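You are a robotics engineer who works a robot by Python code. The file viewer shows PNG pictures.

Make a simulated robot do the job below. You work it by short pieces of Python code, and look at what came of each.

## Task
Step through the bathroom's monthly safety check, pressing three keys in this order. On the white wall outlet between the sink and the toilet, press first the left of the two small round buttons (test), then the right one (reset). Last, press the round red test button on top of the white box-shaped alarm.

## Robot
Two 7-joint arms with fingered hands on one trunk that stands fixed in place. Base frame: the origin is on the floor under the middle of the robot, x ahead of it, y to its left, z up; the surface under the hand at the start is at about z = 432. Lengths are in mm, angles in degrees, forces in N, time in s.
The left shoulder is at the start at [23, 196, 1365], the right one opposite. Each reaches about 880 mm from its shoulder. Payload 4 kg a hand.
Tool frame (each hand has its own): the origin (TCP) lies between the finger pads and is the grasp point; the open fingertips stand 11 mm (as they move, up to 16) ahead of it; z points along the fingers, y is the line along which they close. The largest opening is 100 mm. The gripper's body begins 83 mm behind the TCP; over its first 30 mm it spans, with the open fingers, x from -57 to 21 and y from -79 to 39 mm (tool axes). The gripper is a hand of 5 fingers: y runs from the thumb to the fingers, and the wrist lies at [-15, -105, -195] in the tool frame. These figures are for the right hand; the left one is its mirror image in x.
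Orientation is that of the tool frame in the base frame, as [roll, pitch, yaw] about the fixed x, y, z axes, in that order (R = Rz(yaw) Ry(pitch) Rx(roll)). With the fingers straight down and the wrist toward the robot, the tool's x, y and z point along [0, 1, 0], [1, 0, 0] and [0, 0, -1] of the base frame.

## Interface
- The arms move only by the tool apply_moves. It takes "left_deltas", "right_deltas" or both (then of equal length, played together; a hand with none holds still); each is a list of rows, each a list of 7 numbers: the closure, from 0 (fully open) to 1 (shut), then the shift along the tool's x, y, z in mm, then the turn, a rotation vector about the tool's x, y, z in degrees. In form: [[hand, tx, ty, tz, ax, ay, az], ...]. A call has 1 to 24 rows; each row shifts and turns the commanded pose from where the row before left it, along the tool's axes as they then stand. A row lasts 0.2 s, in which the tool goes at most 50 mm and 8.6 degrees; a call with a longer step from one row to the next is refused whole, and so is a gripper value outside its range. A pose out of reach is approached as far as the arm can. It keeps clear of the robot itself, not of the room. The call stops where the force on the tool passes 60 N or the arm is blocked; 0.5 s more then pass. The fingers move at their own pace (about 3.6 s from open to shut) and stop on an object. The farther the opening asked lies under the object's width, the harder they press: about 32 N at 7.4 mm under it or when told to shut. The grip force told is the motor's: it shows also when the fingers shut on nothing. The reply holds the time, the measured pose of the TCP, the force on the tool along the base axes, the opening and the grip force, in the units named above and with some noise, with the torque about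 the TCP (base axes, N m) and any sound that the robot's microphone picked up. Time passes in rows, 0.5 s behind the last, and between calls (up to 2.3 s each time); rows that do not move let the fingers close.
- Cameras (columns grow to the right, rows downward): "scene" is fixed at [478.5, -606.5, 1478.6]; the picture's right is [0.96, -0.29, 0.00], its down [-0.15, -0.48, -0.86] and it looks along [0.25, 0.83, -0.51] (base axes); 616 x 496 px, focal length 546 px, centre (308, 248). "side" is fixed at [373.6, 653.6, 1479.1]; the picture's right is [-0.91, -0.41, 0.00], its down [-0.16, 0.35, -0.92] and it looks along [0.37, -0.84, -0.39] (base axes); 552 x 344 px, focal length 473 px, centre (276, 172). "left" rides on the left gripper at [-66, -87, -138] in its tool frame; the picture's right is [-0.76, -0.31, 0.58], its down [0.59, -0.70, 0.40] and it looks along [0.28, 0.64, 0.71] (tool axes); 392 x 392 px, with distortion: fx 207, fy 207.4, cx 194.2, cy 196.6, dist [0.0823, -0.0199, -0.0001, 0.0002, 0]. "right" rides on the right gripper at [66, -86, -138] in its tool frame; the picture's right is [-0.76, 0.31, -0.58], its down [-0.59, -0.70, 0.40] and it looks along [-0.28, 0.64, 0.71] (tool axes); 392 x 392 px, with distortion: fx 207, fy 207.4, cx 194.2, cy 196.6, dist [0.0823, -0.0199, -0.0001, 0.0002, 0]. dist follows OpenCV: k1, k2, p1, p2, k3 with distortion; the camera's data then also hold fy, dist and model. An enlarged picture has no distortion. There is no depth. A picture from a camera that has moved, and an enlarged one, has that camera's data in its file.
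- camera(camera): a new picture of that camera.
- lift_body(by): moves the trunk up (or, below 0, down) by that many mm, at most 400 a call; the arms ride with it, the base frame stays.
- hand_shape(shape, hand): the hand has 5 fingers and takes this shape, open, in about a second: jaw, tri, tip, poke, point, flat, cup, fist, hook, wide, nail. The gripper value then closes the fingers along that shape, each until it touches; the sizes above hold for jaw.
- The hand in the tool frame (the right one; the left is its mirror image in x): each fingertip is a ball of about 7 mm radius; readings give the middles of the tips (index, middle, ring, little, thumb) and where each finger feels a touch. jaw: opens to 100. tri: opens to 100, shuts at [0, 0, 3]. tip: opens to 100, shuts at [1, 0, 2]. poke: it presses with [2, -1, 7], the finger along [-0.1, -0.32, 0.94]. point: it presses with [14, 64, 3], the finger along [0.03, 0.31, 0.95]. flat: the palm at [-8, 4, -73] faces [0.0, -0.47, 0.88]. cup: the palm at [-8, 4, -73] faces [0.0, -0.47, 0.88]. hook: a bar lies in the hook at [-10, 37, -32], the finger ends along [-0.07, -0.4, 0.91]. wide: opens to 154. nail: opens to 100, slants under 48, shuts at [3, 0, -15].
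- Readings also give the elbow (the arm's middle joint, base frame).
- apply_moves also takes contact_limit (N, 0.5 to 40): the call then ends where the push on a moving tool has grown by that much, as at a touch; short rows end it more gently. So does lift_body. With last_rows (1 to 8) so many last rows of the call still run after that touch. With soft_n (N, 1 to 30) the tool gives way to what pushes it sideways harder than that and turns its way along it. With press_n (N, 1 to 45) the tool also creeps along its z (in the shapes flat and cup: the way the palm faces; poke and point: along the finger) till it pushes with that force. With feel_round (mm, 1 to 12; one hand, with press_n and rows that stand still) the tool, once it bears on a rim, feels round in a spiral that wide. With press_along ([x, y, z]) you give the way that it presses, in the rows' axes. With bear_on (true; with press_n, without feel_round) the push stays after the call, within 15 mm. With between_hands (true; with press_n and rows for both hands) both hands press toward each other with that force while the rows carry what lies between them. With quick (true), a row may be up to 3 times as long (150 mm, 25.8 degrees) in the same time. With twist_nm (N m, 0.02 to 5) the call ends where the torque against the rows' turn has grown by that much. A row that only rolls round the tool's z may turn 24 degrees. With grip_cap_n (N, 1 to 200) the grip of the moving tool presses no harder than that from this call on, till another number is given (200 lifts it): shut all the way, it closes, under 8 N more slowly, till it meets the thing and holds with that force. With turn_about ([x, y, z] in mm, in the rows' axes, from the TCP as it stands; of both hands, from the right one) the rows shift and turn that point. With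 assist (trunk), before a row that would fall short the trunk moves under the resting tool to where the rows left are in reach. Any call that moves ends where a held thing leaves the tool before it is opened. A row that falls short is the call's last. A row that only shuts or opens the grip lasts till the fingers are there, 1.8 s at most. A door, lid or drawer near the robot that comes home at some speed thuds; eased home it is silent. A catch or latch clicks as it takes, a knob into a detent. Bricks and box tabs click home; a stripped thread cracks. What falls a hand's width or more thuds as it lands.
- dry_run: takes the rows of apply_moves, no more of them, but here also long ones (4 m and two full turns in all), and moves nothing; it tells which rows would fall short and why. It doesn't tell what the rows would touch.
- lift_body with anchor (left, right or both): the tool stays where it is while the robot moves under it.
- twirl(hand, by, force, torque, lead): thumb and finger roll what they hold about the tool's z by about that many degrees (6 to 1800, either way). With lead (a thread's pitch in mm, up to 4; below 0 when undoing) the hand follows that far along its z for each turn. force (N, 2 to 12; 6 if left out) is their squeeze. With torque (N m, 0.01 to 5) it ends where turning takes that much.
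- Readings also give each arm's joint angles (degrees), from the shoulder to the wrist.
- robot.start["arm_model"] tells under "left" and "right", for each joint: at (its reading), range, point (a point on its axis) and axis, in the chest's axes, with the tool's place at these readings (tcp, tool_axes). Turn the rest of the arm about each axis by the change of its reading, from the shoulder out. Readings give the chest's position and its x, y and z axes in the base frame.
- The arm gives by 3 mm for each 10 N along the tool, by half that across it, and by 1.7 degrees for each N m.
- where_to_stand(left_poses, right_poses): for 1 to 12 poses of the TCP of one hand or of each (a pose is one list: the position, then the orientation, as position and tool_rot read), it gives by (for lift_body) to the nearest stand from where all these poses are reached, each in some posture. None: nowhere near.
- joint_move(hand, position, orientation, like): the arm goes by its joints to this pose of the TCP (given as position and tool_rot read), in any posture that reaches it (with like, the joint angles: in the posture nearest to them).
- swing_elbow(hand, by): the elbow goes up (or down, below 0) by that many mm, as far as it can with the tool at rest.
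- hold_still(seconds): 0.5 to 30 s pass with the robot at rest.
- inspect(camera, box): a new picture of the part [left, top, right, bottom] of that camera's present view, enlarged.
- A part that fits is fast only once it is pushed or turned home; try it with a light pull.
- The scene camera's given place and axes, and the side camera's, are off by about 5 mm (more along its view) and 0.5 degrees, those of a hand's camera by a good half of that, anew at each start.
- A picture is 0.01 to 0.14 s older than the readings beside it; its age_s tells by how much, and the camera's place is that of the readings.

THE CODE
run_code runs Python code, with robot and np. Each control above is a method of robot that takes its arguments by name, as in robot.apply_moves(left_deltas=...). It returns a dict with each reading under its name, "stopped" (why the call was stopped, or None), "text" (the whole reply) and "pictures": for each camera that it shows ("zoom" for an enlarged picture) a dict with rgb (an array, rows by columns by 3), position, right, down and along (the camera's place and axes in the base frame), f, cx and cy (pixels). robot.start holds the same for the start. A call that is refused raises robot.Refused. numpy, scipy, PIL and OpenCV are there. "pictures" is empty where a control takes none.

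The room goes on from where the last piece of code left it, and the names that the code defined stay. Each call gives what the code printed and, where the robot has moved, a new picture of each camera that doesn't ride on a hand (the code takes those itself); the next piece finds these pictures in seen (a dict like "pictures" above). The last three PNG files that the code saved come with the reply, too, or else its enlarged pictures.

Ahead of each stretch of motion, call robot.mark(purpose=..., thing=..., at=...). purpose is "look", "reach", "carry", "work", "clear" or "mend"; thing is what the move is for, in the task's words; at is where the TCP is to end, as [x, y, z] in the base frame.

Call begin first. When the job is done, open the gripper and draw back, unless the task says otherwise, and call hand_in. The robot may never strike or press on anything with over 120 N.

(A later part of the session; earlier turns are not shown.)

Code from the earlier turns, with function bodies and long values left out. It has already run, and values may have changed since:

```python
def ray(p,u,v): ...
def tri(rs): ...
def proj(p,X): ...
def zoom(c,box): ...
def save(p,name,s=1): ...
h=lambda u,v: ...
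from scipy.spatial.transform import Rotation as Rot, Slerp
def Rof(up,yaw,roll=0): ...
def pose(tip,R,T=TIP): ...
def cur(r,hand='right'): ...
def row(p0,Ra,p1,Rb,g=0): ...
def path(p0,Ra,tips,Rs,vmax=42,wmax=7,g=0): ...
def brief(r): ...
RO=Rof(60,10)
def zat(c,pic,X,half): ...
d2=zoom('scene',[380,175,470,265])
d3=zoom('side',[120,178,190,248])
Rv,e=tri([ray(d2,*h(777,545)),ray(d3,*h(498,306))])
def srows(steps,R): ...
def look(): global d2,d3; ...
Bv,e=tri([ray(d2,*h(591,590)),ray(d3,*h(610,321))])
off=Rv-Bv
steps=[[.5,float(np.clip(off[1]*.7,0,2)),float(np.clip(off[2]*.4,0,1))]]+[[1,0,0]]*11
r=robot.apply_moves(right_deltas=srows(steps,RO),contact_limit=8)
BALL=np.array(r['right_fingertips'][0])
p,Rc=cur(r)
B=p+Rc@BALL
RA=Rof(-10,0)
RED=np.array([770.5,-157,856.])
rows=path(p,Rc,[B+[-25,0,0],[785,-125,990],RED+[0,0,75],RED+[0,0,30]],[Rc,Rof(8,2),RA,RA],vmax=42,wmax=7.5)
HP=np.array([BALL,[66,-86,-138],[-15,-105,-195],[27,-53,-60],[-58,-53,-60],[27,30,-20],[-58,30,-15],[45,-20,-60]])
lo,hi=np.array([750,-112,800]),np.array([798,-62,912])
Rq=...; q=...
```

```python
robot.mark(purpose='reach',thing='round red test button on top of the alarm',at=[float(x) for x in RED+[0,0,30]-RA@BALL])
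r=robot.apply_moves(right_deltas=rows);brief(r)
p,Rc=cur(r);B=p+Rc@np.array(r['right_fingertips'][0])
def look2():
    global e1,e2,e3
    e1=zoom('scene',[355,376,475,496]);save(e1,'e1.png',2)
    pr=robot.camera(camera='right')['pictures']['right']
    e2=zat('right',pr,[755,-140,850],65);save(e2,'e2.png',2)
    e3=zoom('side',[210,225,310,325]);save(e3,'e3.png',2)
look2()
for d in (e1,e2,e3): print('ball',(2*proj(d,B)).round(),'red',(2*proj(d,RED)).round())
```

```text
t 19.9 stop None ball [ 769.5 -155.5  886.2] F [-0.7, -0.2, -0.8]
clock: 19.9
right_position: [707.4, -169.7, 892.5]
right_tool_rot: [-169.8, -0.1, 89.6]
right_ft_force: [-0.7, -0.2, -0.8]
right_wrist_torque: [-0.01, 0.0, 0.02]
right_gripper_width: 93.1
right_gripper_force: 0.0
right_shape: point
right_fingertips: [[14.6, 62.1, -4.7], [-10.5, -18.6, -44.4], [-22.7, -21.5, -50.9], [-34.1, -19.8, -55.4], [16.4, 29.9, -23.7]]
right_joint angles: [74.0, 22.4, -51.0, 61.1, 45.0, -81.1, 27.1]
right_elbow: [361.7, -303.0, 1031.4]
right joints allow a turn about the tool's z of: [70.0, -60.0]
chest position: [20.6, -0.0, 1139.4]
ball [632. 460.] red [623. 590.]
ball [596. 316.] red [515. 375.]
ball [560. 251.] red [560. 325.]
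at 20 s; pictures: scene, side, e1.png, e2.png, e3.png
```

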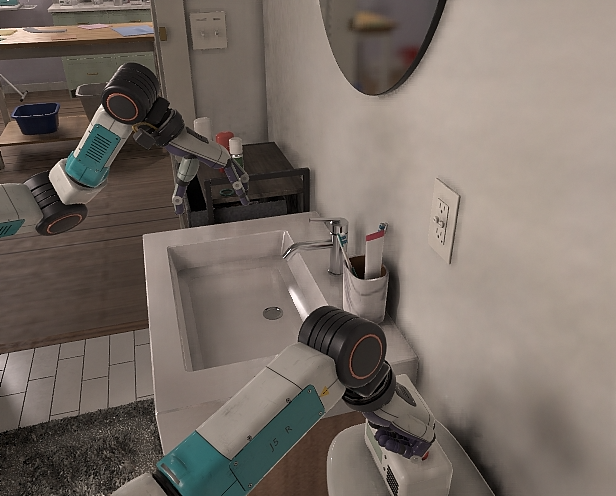

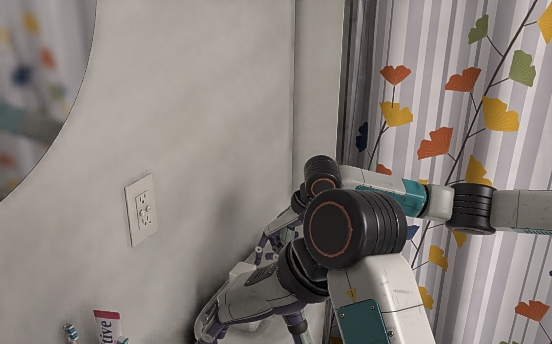

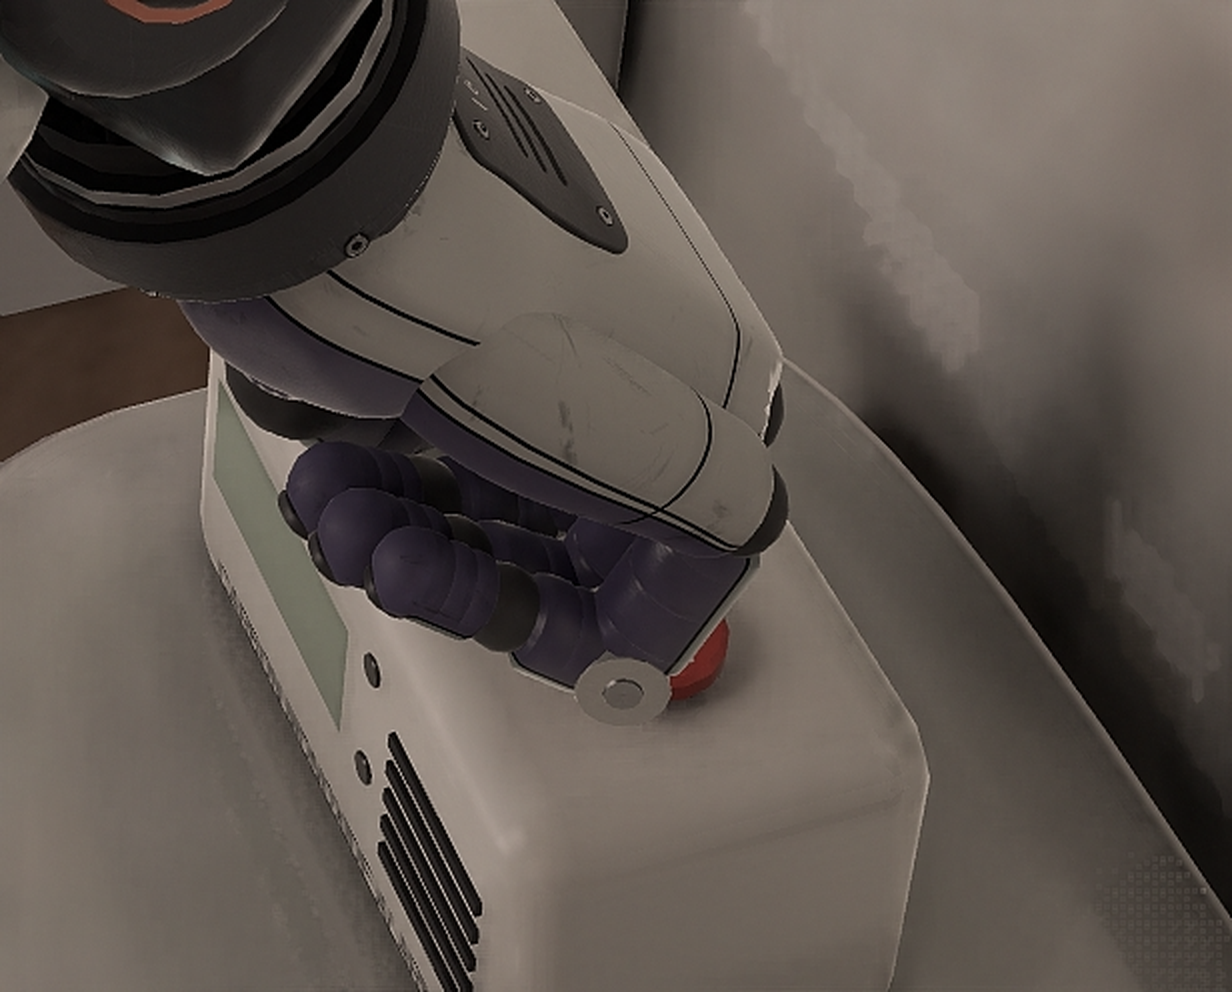

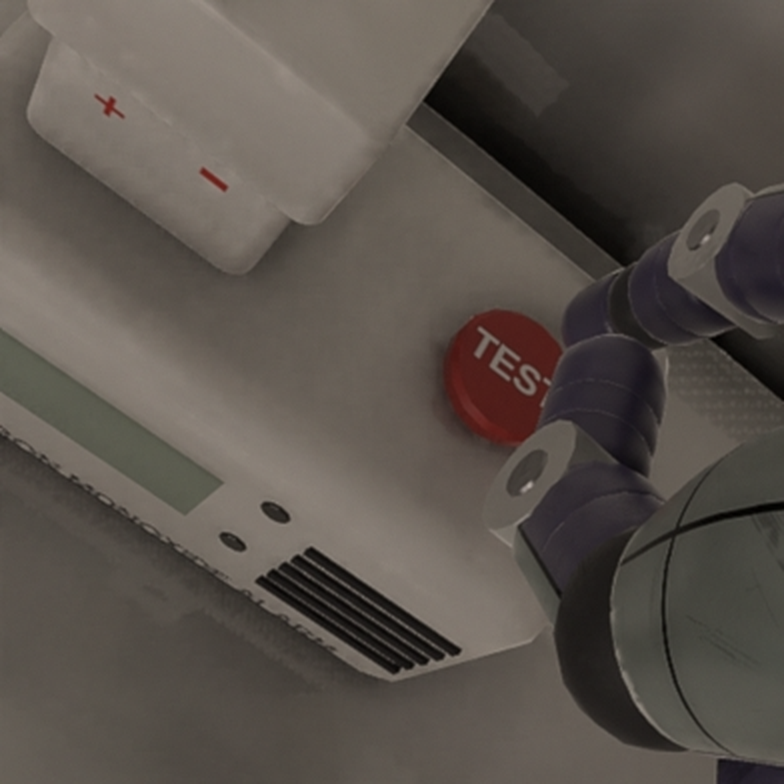

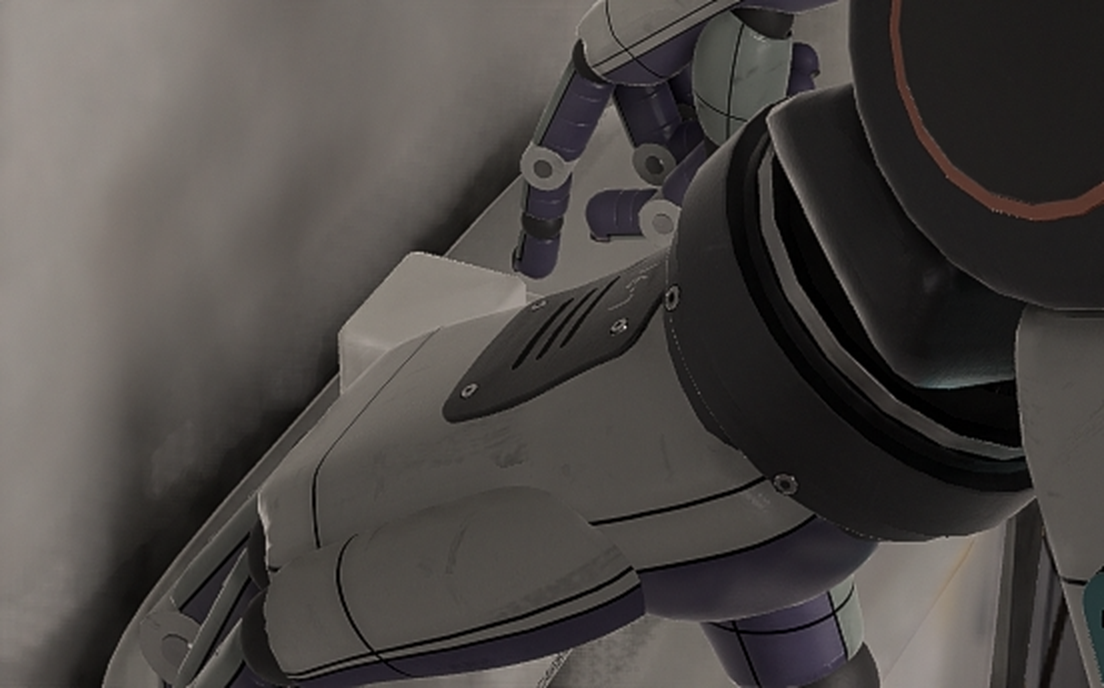

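```python
steps=[[.3,-.5,-5],[.3,-.5,-5],[0,0,-4],[0,0,-3],[0,0,-2]]+[[0,0,-1]]*18
robot.mark(purpose='work',thing='round red test button on top of the alarm',at=[float(x) for x in p+[.6,-1,-27]])
r=robot.apply_moves(right_deltas=srows(steps,RA),contact_limit=8);brief(r)
look2()
```

```text
t 23.8 stop stopped in row 17 (right hand): the force on the tool changed by as much as was asked; the commanded pose now lies on the row's line, as far along as the tool got ball [ 769.3 -157.7  860.3] F [-1.5, 0.5, 4.0]
clock: 23.8
right_position: [708.2, -171.2, 867.5]
right_tool_rot: [-170.8, -0.4, 89.6]
right_ft_force: [-1.5, 0.5, 4.0]
right_wrist_torque: [0.05, -0.19, 0.03]
right_gripper_width: 0.0
right_gripper_force: 0.0
right_shape: point
right_fingertips: [[13.9, 61.4, -2.6], [-10.5, -18.6, -44.4], [-22.7, -21.5, -50.9], [-34.1, -19.8, -55.4], [16.4, 29.9, -23.7]]
right_touch: [[14.2, 63.0, 2.6], -, -, -, -]
right_joint angles: [71.2, 22.8, -50.9, 61.3, 43.7, -77.8, 27.4]
right_elbow: [355.6, -308.7, 1014.3]
right joints allow a turn about the tool's z of: [70.0, -50.0]
chest position: [18.6, 0.3, 1137.5]
heard: click
stopped in row 17 (right hand): the force on the tool changed by as much as was asked; the commanded pose now lies on the row's line, as far along as the tool got
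at 24 s; pictures: scene, side, e1.png, e2.png, e3.png
```

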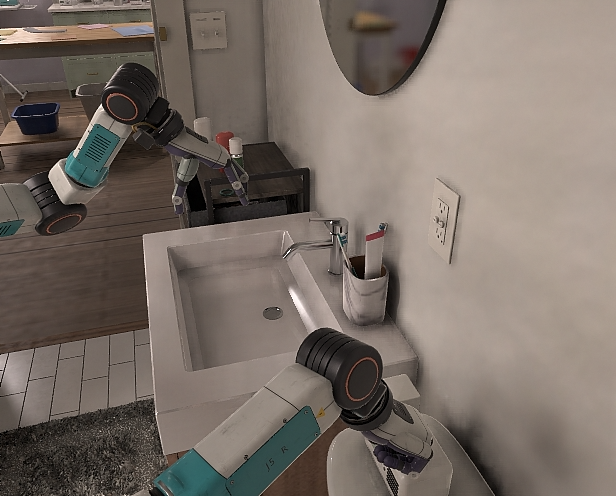

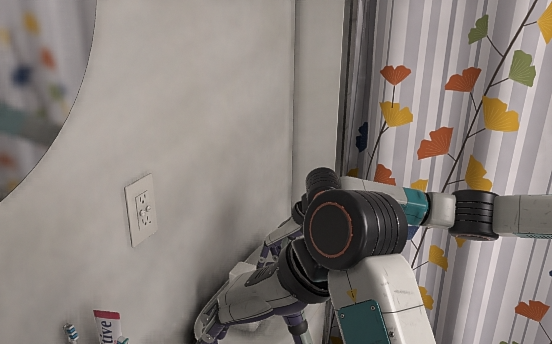

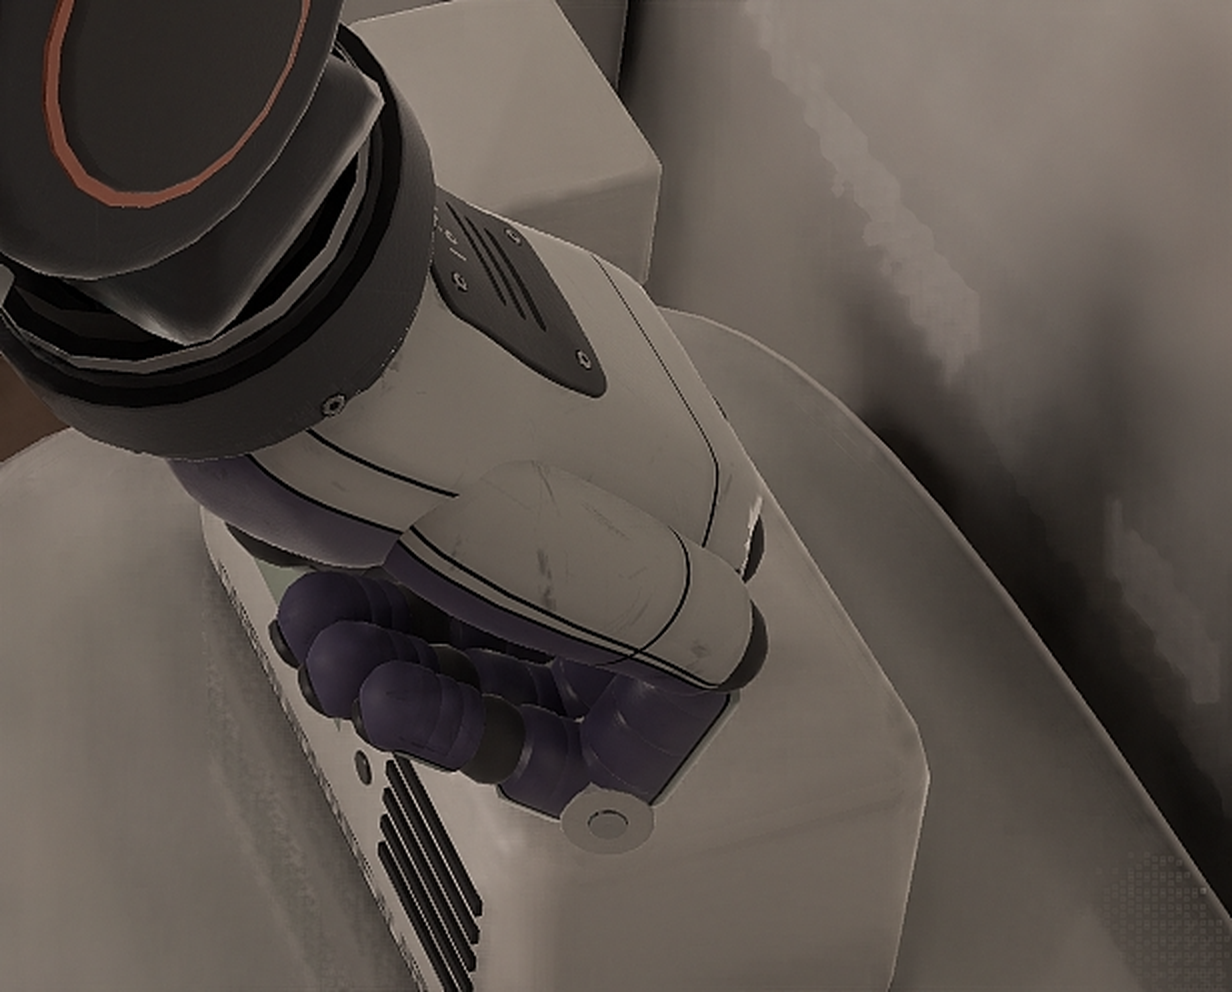

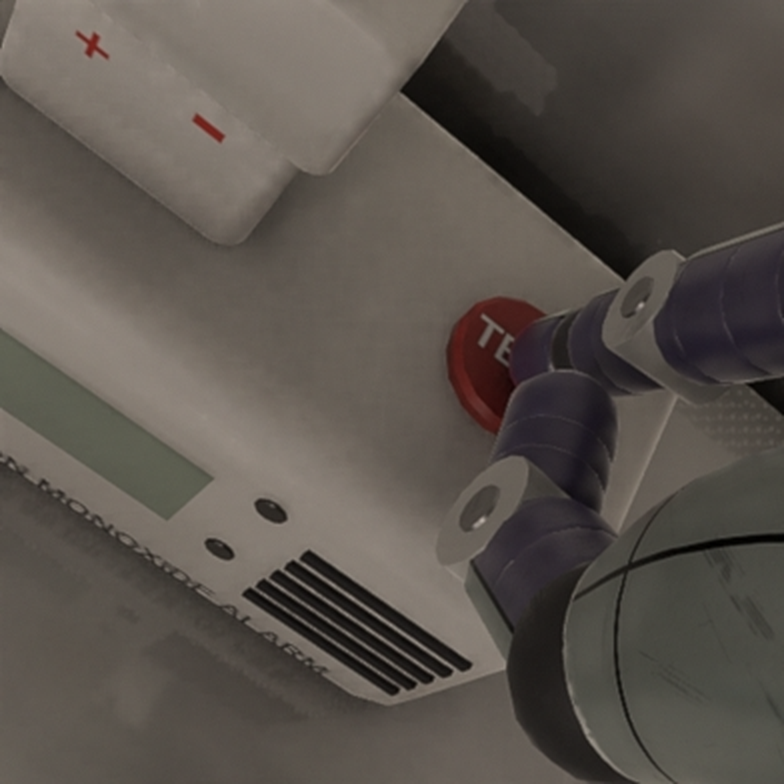

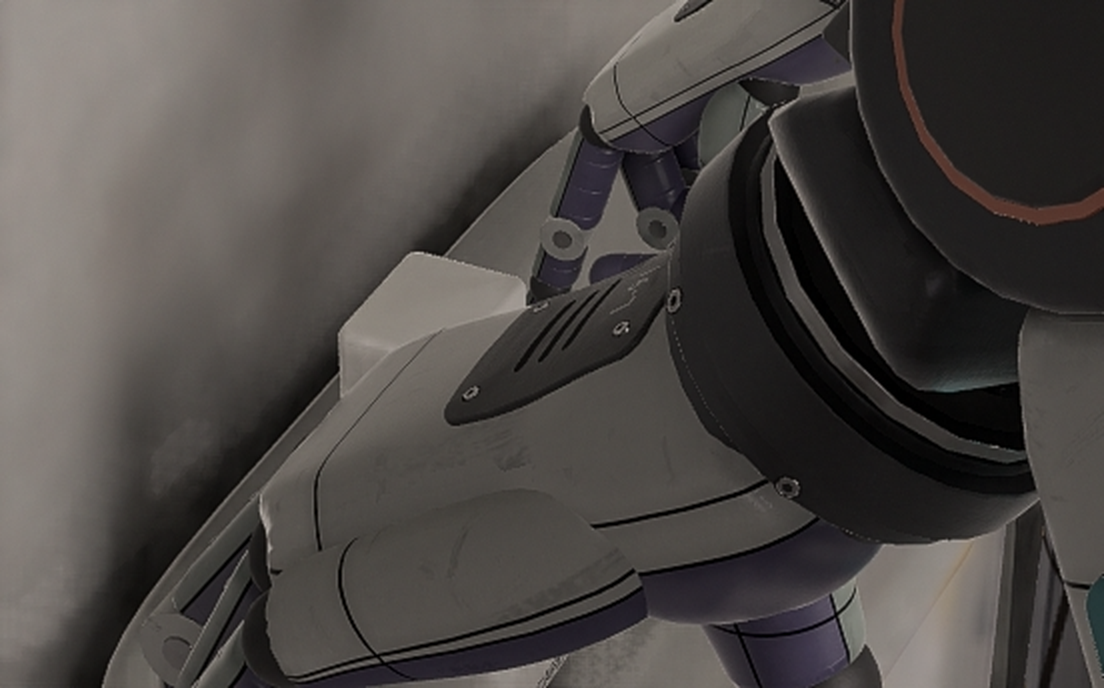

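```python
r=robot.hold_still(seconds=1.5);brief(r)
pr=robot.camera(camera='right')['pictures']['right']
f2=zat('right',pr,[750,-125,845],90);save(f2,'f2.png',2)
```

```text
t 25.3 stop None ball [ 770.2 -158.3  861.4] F [0.2, 0.2, 2.5]
clock: 25.3
right_position: [708.0, -170.9, 867.5]
right_tool_rot: [-170.0, -0.1, 89.7]
right_ft_force: [0.2, 0.2, 2.5]
right_mean force: [-0.63, 0.14, 2.79]
right_wrist_torque: [0.01, -0.12, 0.02]
right_gripper_width: 93.0
right_gripper_force: 0.0
right_shape: point
right_fingertips: [[12.9, 62.2, -4.8], [-10.5, -18.6, -44.4], [-22.7, -21.5, -50.9], [-34.1, -19.8, -55.4], [16.4, 29.9, -23.7]]
right_touch: [[13.4, 65.9, 0.5], -, -, -, -]
right_joint angles: [71.7, 22.4, -51.0, 60.6, 44.0, -78.4, 27.0]
right_elbow: [354.2, -303.6, 1020.4]
chest position: [19.1, 0.5, 1137.5]
at 25 s; pictures: scene, side, f2.png
```

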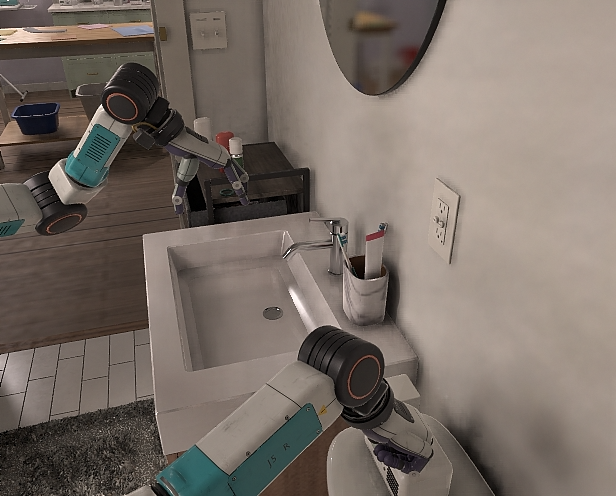

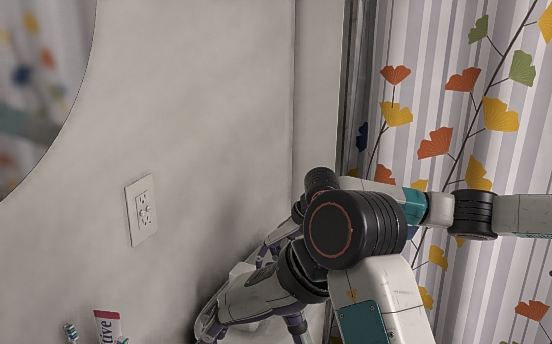

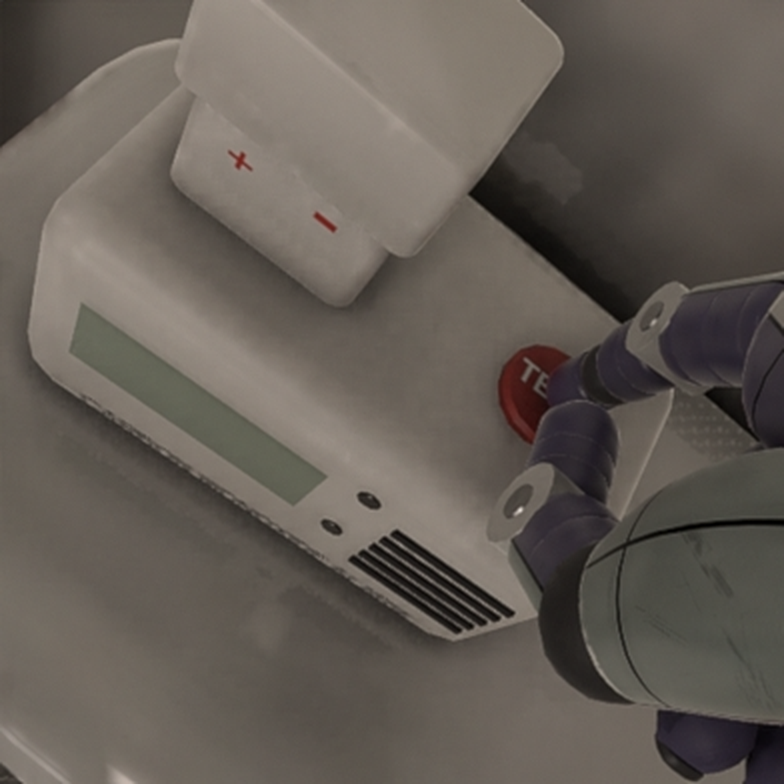

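```python
p,Rc=cur(r);B=p+Rc@BALL
end=np.array([630,-170,985.]);RE=Rof(0,0)
rows=path(p,Rc,[B+[0,0,45],end],[Rc,RE],vmax=40)
print(robot.dry_run(right_deltas=rows)['text'])
robot.mark(purpose='clear',thing='round red test button on top of the alarm',at=[float(x) for x in end-RE@BALL])
r=robot.apply_moves(right_deltas=rows);brief(r)
pr=robot.camera(camera='right')['pictures']['right']
g0=zat('right',pr,[760,-120,850],55);save(g0,'g0.png',2)
r=robot.hand_shape(shape='jaw',hand='right');brief(r)
g1=zoom('scene',[355,370,475,490]);save(g1,'g1.png')
g2=zoom('scene',[400,170,500,270]);save(g2,'g2.png')
```

```text
every row is in reach
right fingertips at the last pose, as now bent (base frame): [[631.0, -170.0, 987.0], [549.0, -194.0, 1027.0], [546.0, -207.0, 1032.0], [548.0, -218.0, 1037.0], [598.0, -167.0, 1006.0]]
t 28.2 stop None ball [ 629.  -171.4  984.1] F [0.4, -1.1, 0.6]
clock: 28.2
right_position: [566.4, -185.2, 981.7]
right_tool_rot: [-179.7, 0.1, 89.8]
right_ft_force: [0.4, -1.1, 0.6]
right_wrist_torque: [0.0, -0.04, -0.01]
right_gripper_width: 0.0
right_gripper_force: 0.1
right_shape: point
right_fingertips: [[14.0, 62.5, -2.8], [-10.5, -18.6, -44.4], [-22.7, -21.5, -50.9], [-34.1, -19.8, -55.4], [16.4, 29.9, -23.7]]
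right_joint angles: [65.2, 42.4, -43.3, 110.9, 46.5, -96.9, 46.1]
right_elbow: [291.5, -411.9, 1016.1]
right joints allow a turn about the tool's z of: [140.0, -200.0]
chest position: [19.3, -0.9, 1138.9]
t 29.1 stop None ball [ 622.9 -179.3  980.8] F [-0.2, 0.2, -0.2]
clock: 29.1
right_position: [566.4, -185.1, 981.6]
right_tool_rot: [-179.7, 0.1, 89.8]
right_ft_force: [-0.2, 0.2, -0.2]
right_wrist_torque: [-0.03, 0.02, 0.0]
right_gripper_width: 97.4
right_gripper_force: 0.0
right_shape: jaw
right_fingertips: [[6.0, 56.5, 0.5], [-11.2, 50.0, 3.9], [-26.8, 49.9, 2.1], [-42.8, 45.4, -17.2], [1.3, -54.6, 3.9]]
right_joint angles: [65.2, 42.4, -43.3, 110.9, 46.5, -96.8, 46.1]
right_elbow: [291.5, -411.9, 1016.1]
chest position: [19.3, -0.9, 1138.9]
at 29 s; pictures: scene, side, g0.png, g1.png, g2.png
```

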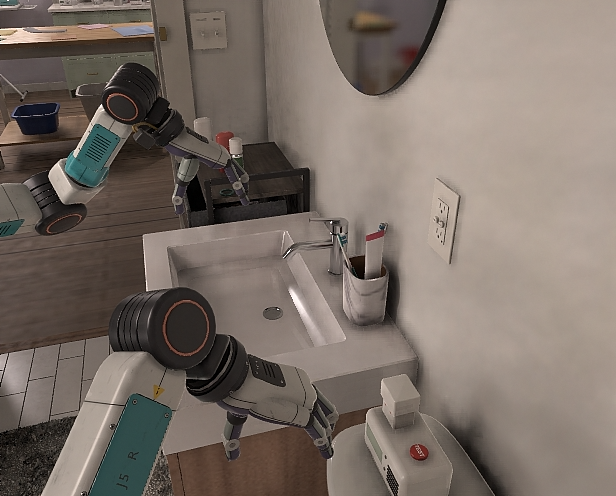

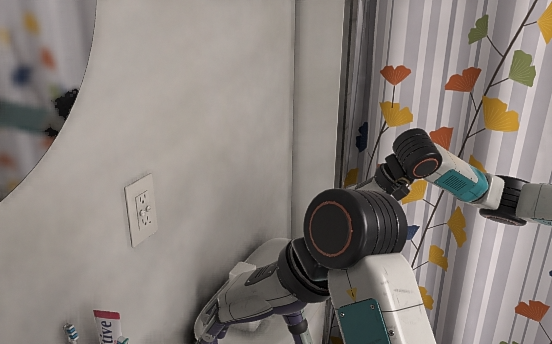

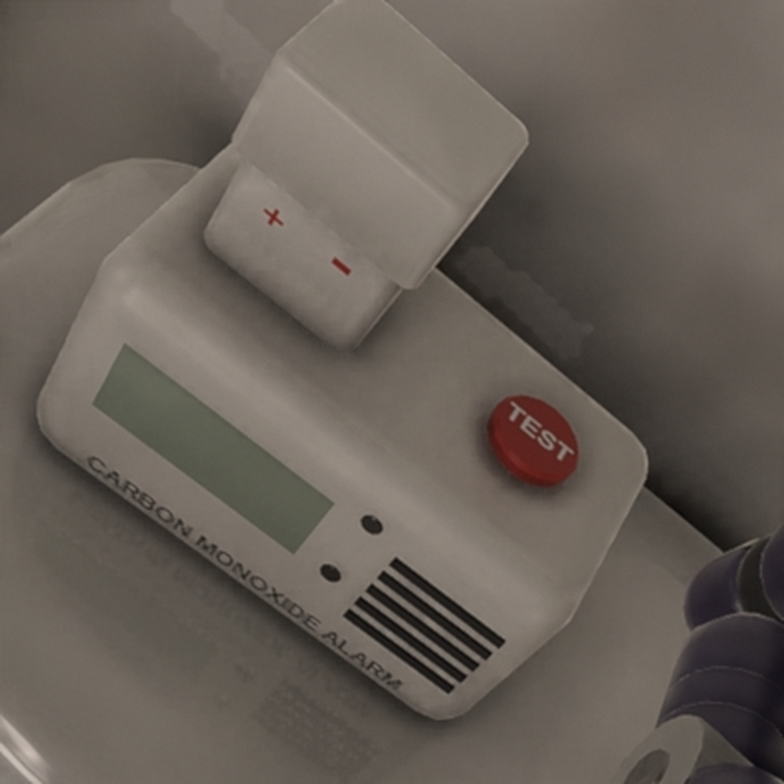

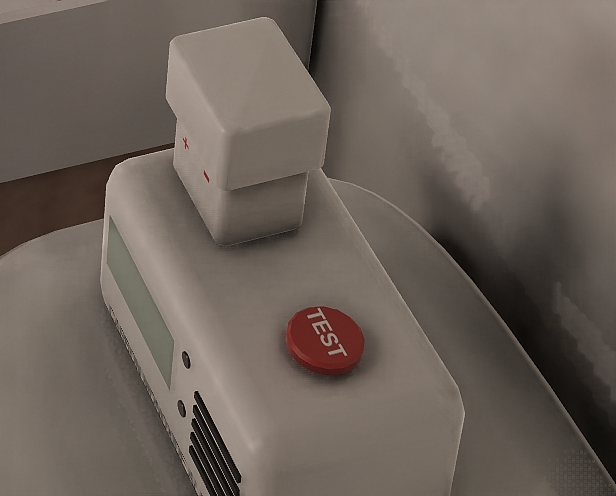

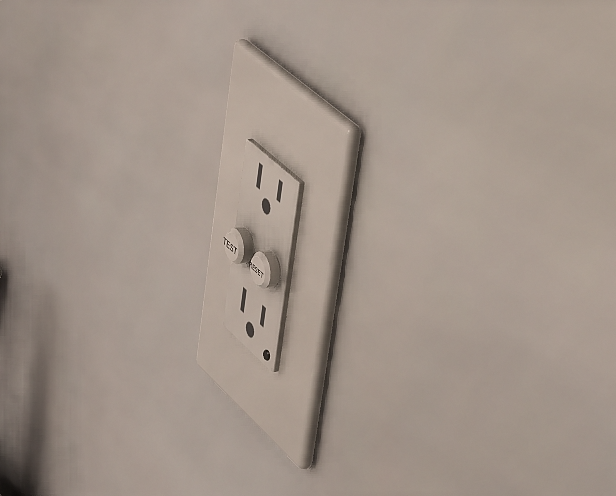

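Request:
hand_in()

```text
Handed in.
```

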